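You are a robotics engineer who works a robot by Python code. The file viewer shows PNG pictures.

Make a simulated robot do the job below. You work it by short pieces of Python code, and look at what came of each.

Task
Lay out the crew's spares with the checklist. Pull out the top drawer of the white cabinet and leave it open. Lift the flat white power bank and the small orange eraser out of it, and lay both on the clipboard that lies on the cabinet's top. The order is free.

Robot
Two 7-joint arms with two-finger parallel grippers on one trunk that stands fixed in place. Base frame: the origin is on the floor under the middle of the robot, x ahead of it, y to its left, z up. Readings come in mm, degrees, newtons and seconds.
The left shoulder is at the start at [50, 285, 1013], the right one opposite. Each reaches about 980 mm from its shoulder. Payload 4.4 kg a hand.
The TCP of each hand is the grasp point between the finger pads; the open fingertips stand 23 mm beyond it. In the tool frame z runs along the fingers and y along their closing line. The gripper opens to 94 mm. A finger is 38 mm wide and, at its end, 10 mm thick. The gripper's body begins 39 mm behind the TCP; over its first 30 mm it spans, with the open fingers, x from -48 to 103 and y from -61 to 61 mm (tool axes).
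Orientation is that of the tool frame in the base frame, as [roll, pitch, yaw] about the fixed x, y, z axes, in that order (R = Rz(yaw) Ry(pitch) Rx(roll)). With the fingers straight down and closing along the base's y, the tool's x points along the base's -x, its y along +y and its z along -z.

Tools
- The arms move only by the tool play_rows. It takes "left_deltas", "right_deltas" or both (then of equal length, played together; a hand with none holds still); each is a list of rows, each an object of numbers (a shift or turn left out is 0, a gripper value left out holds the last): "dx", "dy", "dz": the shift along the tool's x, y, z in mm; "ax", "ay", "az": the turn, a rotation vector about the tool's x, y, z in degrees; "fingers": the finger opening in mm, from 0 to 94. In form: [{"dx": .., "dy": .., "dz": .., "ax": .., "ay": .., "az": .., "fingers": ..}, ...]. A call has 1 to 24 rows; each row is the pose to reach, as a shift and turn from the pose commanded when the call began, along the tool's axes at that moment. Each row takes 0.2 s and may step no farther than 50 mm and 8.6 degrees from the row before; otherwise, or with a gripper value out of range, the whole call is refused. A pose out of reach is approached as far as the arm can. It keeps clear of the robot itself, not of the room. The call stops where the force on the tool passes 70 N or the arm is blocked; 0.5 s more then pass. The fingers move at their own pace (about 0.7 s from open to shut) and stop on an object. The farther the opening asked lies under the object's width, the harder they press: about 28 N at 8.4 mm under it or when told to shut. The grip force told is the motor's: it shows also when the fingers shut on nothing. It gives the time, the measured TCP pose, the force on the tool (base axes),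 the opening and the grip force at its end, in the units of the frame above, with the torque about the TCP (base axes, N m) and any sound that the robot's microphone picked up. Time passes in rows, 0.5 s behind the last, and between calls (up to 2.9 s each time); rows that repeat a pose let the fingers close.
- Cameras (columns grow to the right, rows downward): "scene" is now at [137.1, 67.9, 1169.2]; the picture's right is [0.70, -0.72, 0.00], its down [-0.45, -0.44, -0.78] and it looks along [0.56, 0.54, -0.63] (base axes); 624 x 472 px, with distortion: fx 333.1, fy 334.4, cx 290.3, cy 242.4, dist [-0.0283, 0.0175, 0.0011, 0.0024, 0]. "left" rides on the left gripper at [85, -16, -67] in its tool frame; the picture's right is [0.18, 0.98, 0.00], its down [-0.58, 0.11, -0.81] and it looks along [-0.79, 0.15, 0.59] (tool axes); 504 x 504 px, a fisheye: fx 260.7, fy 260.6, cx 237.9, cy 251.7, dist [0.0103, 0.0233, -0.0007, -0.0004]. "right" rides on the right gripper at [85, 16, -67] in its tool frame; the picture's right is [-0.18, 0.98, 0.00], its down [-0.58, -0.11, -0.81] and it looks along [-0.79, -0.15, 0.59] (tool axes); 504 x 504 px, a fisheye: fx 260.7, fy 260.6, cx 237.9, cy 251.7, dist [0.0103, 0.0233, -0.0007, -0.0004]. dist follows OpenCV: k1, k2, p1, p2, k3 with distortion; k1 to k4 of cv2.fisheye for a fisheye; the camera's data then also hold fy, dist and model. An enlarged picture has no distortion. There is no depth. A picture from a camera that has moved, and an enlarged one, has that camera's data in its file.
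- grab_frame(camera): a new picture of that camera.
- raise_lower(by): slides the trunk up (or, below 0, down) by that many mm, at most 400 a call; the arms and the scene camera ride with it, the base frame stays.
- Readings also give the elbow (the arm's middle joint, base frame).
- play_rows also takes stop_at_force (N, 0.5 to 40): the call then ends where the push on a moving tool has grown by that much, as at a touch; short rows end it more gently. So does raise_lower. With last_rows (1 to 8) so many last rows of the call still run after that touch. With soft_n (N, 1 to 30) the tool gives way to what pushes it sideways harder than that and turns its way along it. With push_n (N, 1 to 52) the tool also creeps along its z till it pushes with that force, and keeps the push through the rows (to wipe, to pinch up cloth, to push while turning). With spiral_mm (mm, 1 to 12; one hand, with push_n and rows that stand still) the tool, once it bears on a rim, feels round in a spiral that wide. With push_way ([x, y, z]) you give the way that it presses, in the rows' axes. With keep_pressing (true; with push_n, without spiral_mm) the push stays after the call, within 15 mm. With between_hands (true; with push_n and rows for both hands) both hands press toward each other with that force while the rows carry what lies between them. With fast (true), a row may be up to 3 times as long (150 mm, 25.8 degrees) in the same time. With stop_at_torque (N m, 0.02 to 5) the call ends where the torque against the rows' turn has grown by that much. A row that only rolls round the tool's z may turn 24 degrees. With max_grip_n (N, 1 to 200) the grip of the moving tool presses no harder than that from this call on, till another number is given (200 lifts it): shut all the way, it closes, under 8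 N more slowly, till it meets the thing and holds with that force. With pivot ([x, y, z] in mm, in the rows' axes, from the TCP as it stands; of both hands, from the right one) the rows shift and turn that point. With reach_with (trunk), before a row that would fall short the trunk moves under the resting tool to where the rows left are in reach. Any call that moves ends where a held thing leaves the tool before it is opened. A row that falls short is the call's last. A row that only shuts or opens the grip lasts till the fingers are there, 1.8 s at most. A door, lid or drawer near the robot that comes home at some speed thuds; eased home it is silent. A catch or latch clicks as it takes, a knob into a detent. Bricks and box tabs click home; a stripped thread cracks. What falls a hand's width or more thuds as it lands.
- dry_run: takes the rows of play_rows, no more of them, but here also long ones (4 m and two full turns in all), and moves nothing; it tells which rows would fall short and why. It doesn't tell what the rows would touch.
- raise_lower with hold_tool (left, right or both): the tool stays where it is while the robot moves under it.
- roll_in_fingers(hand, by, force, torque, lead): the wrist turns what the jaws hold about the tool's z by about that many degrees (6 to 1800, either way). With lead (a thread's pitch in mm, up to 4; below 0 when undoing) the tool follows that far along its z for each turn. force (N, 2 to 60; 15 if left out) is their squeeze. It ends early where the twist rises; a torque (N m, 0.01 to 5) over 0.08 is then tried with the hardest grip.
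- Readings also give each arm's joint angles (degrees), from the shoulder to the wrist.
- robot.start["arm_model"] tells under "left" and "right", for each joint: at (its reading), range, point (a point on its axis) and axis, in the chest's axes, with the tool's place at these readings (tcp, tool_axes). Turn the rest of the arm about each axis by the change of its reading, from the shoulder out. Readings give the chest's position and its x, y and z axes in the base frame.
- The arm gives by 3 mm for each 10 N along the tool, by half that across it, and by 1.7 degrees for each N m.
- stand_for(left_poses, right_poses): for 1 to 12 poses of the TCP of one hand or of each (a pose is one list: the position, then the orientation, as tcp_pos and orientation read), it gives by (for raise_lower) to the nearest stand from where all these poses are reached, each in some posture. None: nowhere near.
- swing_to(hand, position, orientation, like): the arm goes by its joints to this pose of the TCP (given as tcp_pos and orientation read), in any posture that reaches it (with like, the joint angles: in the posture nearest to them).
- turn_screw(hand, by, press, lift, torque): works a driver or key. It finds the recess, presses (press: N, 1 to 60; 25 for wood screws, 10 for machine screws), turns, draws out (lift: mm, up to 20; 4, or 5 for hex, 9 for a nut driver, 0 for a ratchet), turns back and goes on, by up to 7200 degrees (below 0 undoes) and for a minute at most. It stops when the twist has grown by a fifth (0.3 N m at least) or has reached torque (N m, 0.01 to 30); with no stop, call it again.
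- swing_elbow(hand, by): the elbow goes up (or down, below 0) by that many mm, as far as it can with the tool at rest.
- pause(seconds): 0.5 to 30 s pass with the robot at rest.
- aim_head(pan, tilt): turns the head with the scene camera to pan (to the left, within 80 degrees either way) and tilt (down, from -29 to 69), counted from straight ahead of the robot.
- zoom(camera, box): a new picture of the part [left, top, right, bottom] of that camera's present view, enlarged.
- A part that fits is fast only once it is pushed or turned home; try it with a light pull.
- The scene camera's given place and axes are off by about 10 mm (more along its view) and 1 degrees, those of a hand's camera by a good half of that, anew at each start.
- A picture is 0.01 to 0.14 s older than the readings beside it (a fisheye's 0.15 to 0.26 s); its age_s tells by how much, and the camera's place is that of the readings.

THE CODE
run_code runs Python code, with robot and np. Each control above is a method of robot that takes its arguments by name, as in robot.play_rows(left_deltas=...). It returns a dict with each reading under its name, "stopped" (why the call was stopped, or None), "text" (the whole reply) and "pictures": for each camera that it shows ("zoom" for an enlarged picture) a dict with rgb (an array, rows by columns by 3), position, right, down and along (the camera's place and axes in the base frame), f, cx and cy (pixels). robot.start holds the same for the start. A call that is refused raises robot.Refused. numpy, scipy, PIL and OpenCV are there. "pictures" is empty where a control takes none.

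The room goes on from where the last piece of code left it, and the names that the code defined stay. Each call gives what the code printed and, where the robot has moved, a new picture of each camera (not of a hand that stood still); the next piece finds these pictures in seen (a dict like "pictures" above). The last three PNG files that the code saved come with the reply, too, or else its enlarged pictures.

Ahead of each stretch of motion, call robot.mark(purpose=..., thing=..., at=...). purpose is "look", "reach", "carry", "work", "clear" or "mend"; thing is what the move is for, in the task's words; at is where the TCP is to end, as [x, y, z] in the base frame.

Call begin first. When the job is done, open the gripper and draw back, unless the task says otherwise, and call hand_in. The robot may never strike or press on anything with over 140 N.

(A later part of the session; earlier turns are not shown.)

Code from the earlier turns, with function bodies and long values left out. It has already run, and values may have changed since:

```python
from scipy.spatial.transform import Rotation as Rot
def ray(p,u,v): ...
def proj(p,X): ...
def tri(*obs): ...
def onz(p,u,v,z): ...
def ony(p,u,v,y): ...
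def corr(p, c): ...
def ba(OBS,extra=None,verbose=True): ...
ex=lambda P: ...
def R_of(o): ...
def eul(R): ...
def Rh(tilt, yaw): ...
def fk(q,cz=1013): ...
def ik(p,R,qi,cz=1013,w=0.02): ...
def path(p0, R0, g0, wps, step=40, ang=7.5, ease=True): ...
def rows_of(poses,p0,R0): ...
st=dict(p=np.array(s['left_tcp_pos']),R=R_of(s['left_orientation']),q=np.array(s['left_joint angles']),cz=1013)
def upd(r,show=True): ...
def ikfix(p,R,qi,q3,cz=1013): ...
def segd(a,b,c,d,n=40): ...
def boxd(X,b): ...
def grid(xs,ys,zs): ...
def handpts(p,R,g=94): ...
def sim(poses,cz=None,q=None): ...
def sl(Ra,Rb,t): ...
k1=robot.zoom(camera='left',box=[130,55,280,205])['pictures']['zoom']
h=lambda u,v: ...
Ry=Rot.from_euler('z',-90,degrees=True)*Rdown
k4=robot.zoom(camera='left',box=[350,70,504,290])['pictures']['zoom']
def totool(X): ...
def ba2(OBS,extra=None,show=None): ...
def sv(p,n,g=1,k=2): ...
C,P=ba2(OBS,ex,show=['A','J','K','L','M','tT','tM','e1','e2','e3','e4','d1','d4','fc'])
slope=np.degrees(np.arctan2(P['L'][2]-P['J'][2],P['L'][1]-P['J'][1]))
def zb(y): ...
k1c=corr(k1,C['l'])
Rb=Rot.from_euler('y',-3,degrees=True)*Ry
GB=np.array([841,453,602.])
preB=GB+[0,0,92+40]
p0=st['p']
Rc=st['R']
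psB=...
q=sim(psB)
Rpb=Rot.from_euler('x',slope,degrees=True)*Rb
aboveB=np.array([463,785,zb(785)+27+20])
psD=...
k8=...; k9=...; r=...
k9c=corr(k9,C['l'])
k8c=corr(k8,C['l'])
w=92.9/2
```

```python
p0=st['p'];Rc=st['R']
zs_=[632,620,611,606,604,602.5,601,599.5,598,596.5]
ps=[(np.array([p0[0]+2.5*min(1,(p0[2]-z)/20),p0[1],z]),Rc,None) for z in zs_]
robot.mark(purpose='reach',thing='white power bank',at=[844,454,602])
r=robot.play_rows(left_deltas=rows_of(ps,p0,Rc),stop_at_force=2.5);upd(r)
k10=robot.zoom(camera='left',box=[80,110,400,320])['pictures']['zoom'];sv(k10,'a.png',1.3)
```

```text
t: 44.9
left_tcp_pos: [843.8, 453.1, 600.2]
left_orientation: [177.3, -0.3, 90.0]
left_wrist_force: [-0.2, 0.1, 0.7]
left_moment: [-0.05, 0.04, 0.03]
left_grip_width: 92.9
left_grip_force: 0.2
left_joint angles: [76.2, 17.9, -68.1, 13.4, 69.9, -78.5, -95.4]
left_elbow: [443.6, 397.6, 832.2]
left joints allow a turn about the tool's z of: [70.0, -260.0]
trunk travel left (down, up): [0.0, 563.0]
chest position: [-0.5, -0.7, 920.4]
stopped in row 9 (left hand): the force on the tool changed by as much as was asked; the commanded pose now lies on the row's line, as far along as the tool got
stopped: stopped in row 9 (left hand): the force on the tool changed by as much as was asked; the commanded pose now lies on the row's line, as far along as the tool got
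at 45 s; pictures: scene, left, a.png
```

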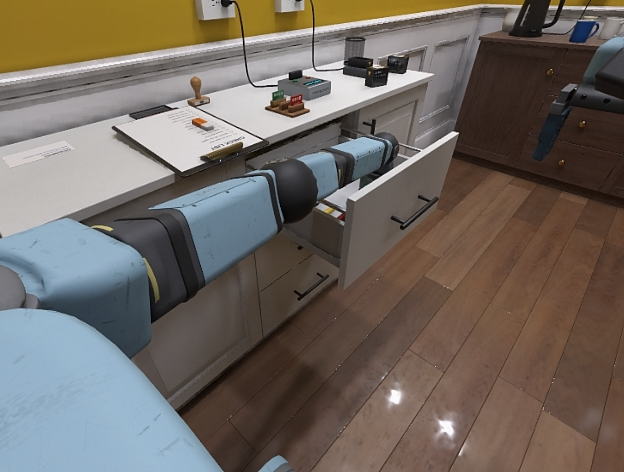

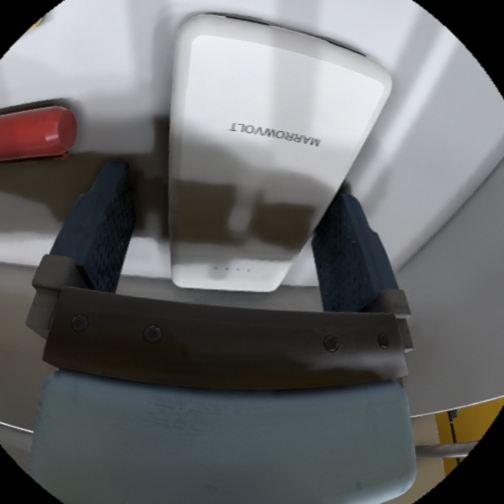

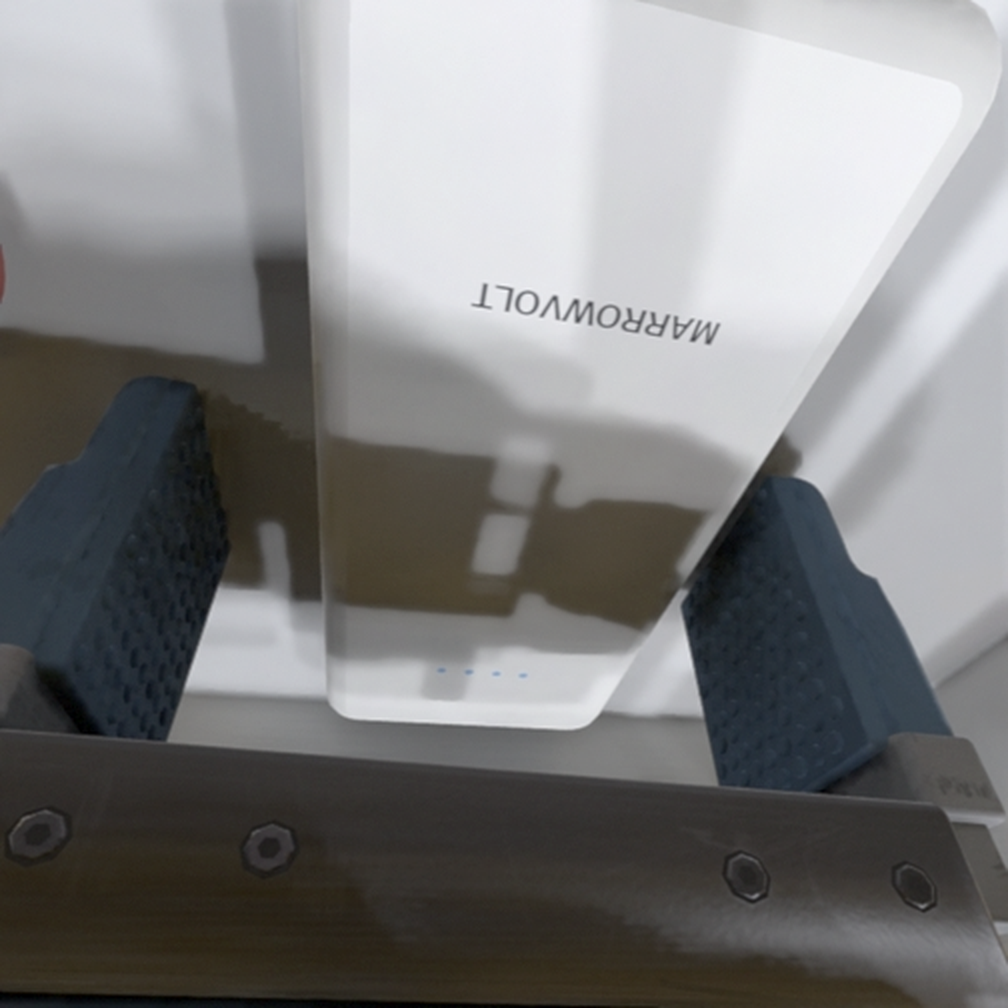

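```python
p0=st['p'];Rc=st['R']
robot.mark(purpose='reach',thing='white power bank',at=p0.tolist())
r=robot.play_rows(left_deltas=[dict(fingers=80),dict(fingers=70),dict(fingers=0)],max_grip_n=200);upd(r)
k11=robot.zoom(camera='left',box=[80,110,400,320])['pictures']['zoom'];sv(k11,'a.png',1.3)
L8=robot.grab_frame(camera='left')['pictures']['left']
```

```text
t: 46.7
left_tcp_pos: [843.8, 453.2, 600.4]
left_orientation: [177.0, -0.2, 90.1]
left_wrist_force: [0.0, 0.0, 0.5]
left_mean force: [-0.03, -0.01, -0.06]
left_moment: [0.04, 0.01, 0.01]
left_grip_width: 67.5
left_grip_force: 27.9
left_joint angles: [75.9, 18.5, -68.0, 14.7, 69.9, -78.5, -94.8]
left_elbow: [442.4, 398.9, 829.7]
left joints allow a turn about the tool's z of: [70.0, -260.0]
trunk travel left (down, up): [0.0, 563.0]
chest position: [-0.5, -0.7, 920.4]
stopped: None
at 47 s; pictures: scene, left, a.png
```

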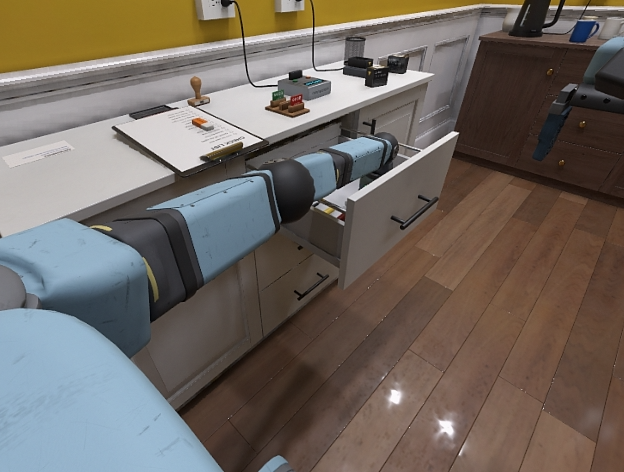

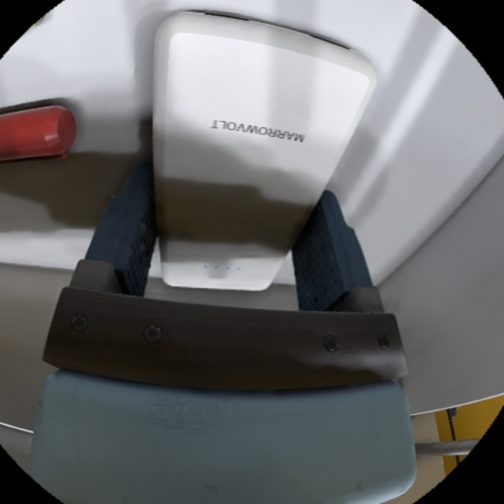

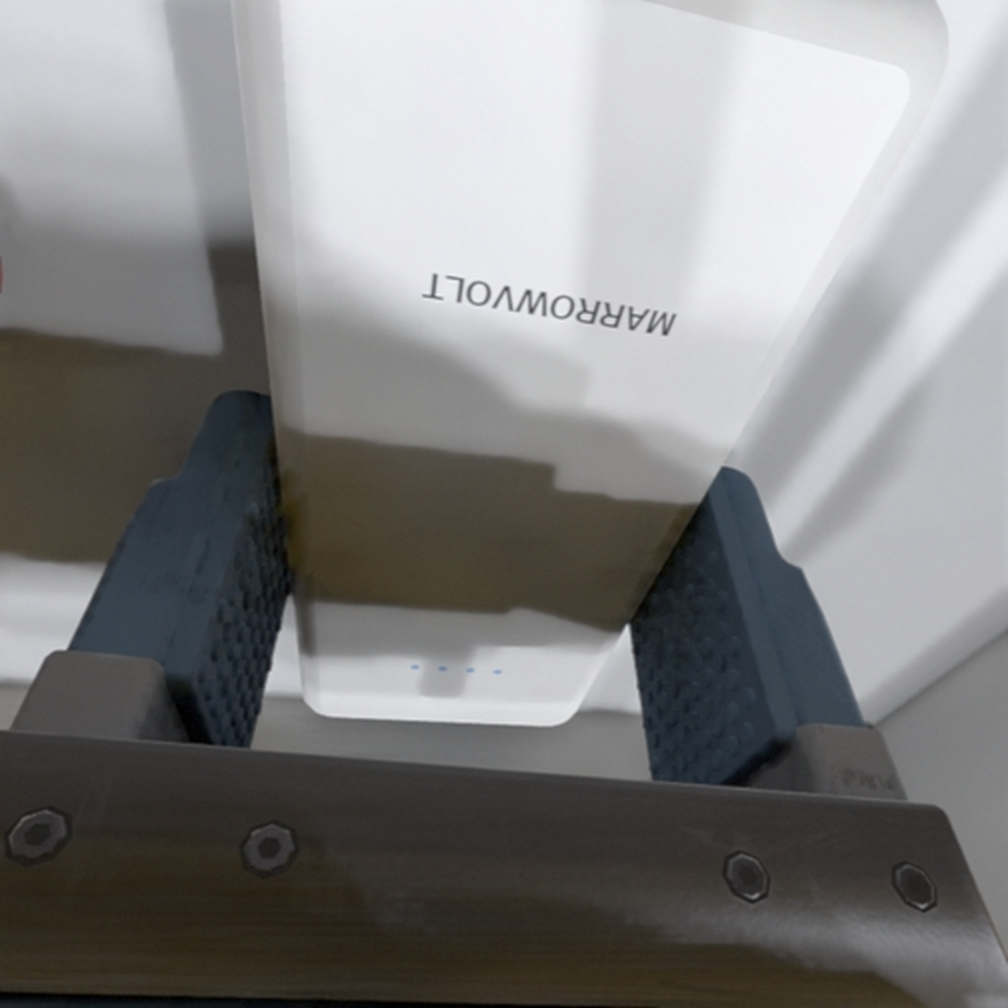

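```python
p0=st['p'];Rc=st['R']
Rpb=Rot.from_euler('x',slope,degrees=True)*Rc
aboveB=np.array([470,778,zb(778)+26+20])
psD=path(p0,Rc,None,[(p0+[-3,5,60],Rc,None),([795,472,780],Rc,None),([675,545,890],sl(Rc,Rpb,.5),None),([505,730,902],Rpb,None),(aboveB,Rpb,None)],step=34)
rows=rows_of(psD,p0,Rc);d=robot.dry_run(left_deltas=rows)['text'];print(len(rows),d)
if 'every row' in d:
    robot.mark(purpose='carry',thing='white power bank',at=[470,778,838])
    r=robot.play_rows(left_deltas=rows);upd(r)
    k12=robot.zoom(camera='left',box=[80,110,400,320])['pictures']['zoom'];sv(k12,'a.png',1.3)
    j5=robot.zoom(camera='scene',box=[100,70,280,205])['pictures']['zoom'];sv(j5,'b.png',1,1)
```

```text
22 every row is in reach
t: 51.9
left_tcp_pos: [469.9, 779.3, 858.5]
left_orientation: [176.9, -3.3, 90.1]
left_wrist_force: [0.0, -0.6, -1.8]
left_moment: [-0.02, 0.03, -0.02]
left_grip_width: 67.5
left_grip_force: 28.3
left_joint angles: [73.6, 88.7, -59.4, 82.3, 84.6, -100.7, -97.4]
left_elbow: [80.2, 704.1, 922.7]
left joints allow a turn about the tool's z of: [70.0, -270.0]
trunk travel left (down, up): [0.0, 563.0]
chest position: [-0.4, -0.5, 920.8]
stopped: None
at 52 s; pictures: scene, left, a.png, b.png
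```

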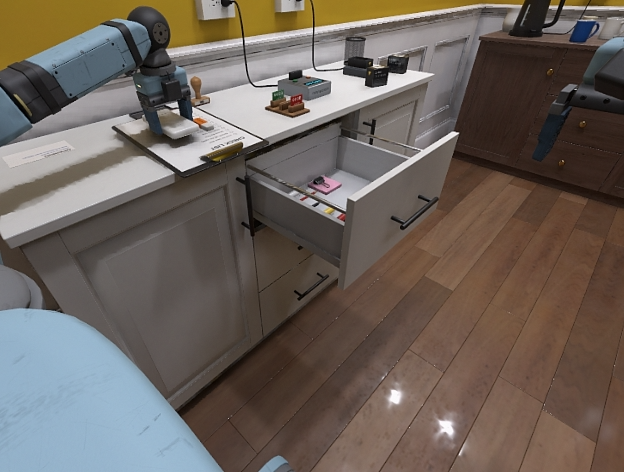

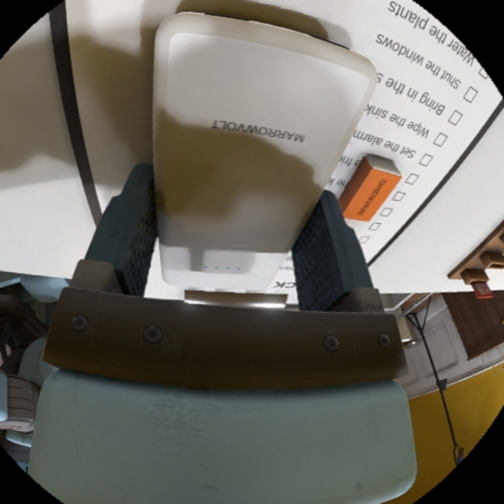

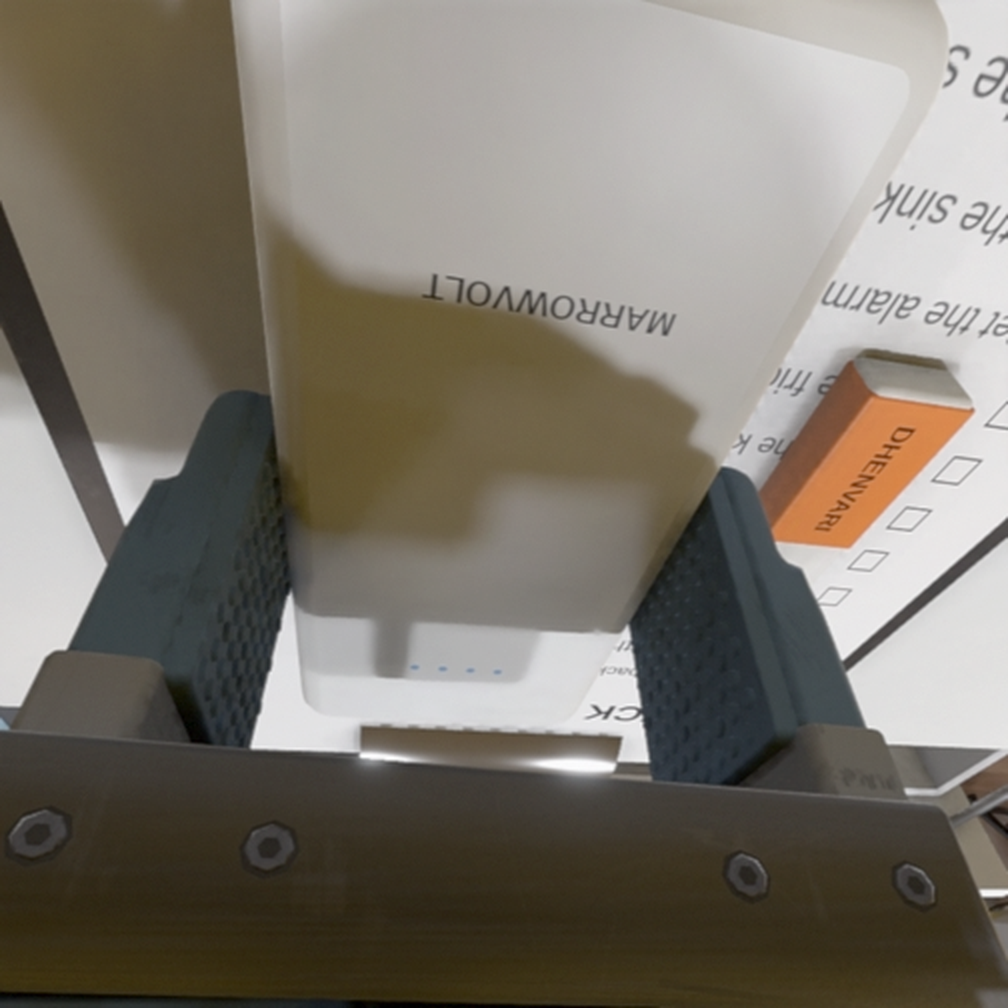

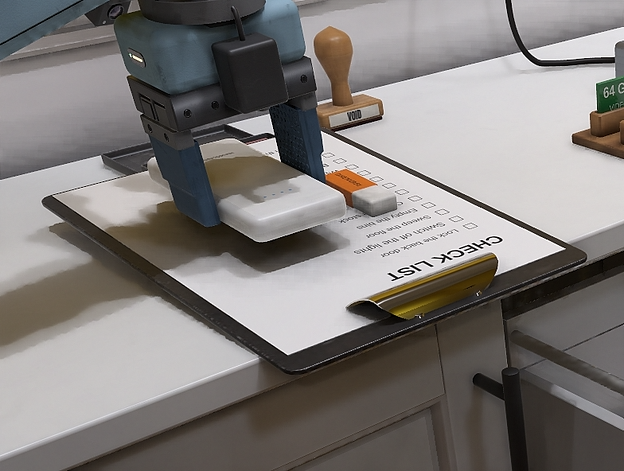

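```python
zs_=[851,846,843,841,839.5,838,836.5,835,833.5,832]
robot.mark(purpose='carry',thing='white power bank',at=[470,778,838])
r=robot.play_rows(left_deltas=rows_of([(np.r_[aboveB[:2],z],Rpb,None) for z in zs_],aboveB,Rpb),stop_at_force=2);upd(r)
j6=robot.zoom(camera='scene',box=[100,70,280,205])['pictures']['zoom']
```

```text
t: 53.9
left_tcp_pos: [470.4, 777.8, 839.6]
left_orientation: [176.9, -3.5, 90.2]
left_wrist_force: [0.1, -0.5, -1.6]
left_moment: [-0.06, -0.02, 0.01]
left_grip_width: 67.5
left_grip_force: 27.6
left_joint angles: [71.8, 89.3, -60.4, 83.0, 85.3, -97.9, -97.0]
left_elbow: [74.9, 703.4, 924.5]
left joints allow a turn about the tool's z of: [70.0, -260.0]
trunk travel left (down, up): [0.0, 563.0]
chest position: [-0.4, -0.6, 920.8]
stopped in row 7 (left hand): the force on the tool changed by as much as was asked; the commanded pose now lies on the row's line, as far along as the tool got
stopped: stopped in row 7 (left hand): the force on the tool changed by as much as was asked; the commanded pose now lies on the row's line, as far along as the tool got
at 54 s; pictures: scene, left, 105_zoom.png
```

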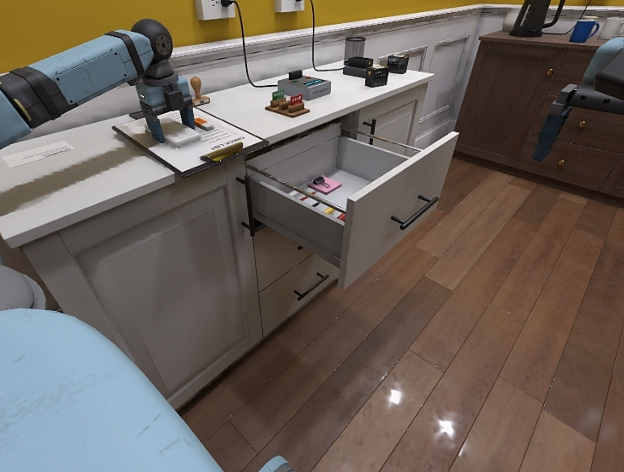

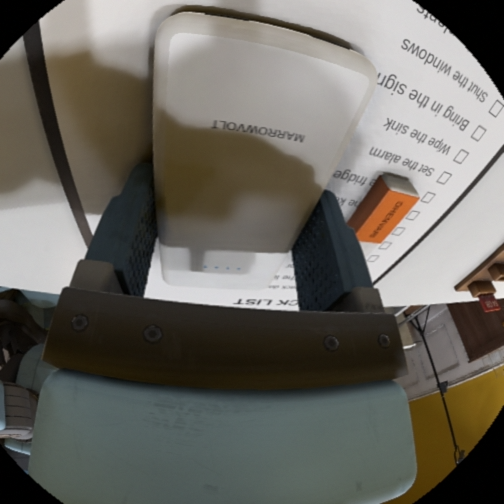

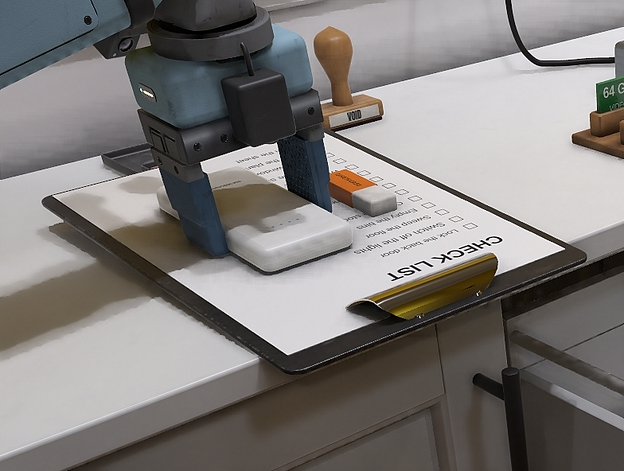

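```python
p0=st['p'];Rc=st['R']
end=np.array([460,710,960.])
ps=[(p0+[0,0,-.6],Rc,79),(p0+[0,0,-.6],Rc,80)]+path(p0,Rc,80,[(p0+[0,-1,40],Rc,80),(end,Rc,94)],step=30)
rows=rows_of(ps,p0,Rc);d=robot.dry_run(left_deltas=rows)['text'];print(d)
if 'every row' not in d:
    end=np.array([475,745,945.])
    rows=rows_of(ps[:2]+path(p0,Rc,80,[(p0+[0,-1,40],Rc,80),(end,Rc,94)],step=30),p0,Rc)
robot.mark(purpose='clear',thing='white power bank',at=end.tolist())
r=robot.play_rows(left_deltas=rows);upd(r)
j7=robot.zoom(camera='scene',box=[100,70,280,205])['pictures']['zoom']
j8=robot.zoom(camera='scene',box=[230,100,470,295])['pictures']['zoom']
```

```text
every row is in reach
t: 56.4
left_tcp_pos: [461.9, 709.9, 958.5]
left_orientation: [177.1, -3.7, 90.2]
left_wrist_force: [0.7, -0.4, -0.4]
left_moment: [0.0, 0.03, 0.01]
left_grip_width: 92.2
left_grip_force: 0.2
left_joint angles: [96.3, 85.8, -68.2, 89.3, 85.9, -115.2, -88.2]
left_elbow: [96.3, 701.1, 933.1]
left joints allow a turn about the tool's z of: [80.0, -260.0]
trunk travel left (down, up): [0.0, 563.0]
chest position: [-0.5, -0.7, 920.4]
stopped: None
at 56 s; pictures: scene, left, 109_zoom.png, 110_zoom.png
```

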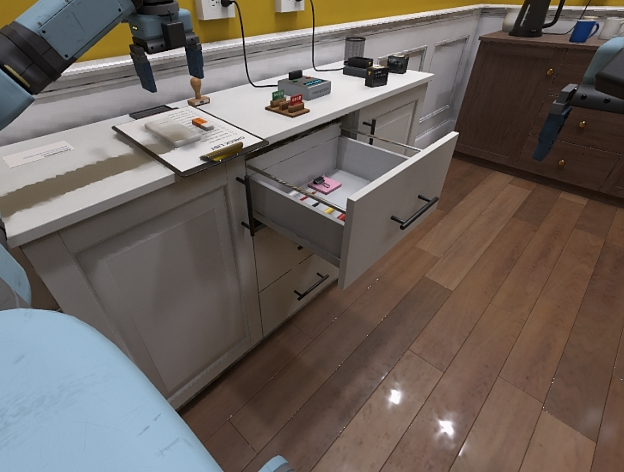

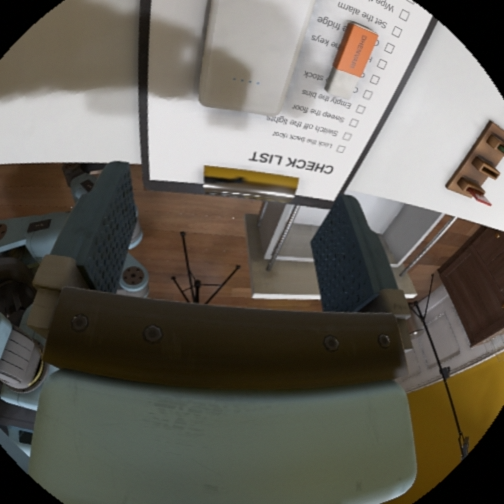

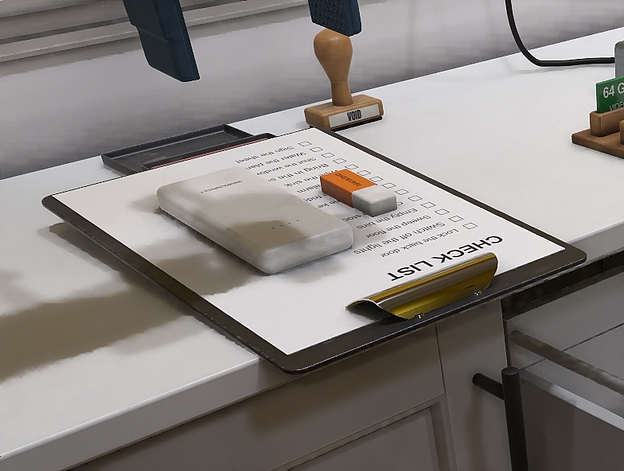

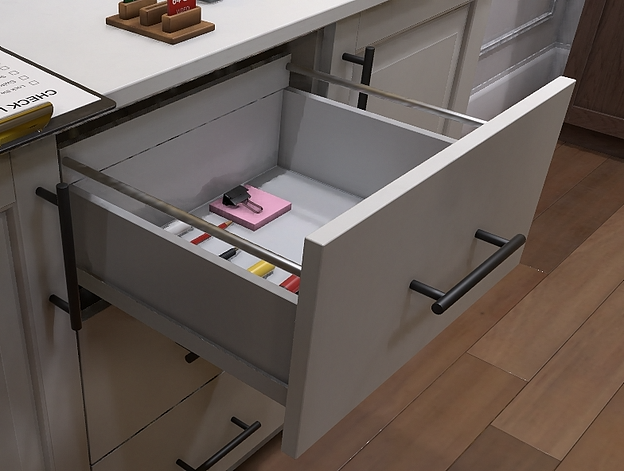

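Request:
hand_in()

```text
Handed in.
```

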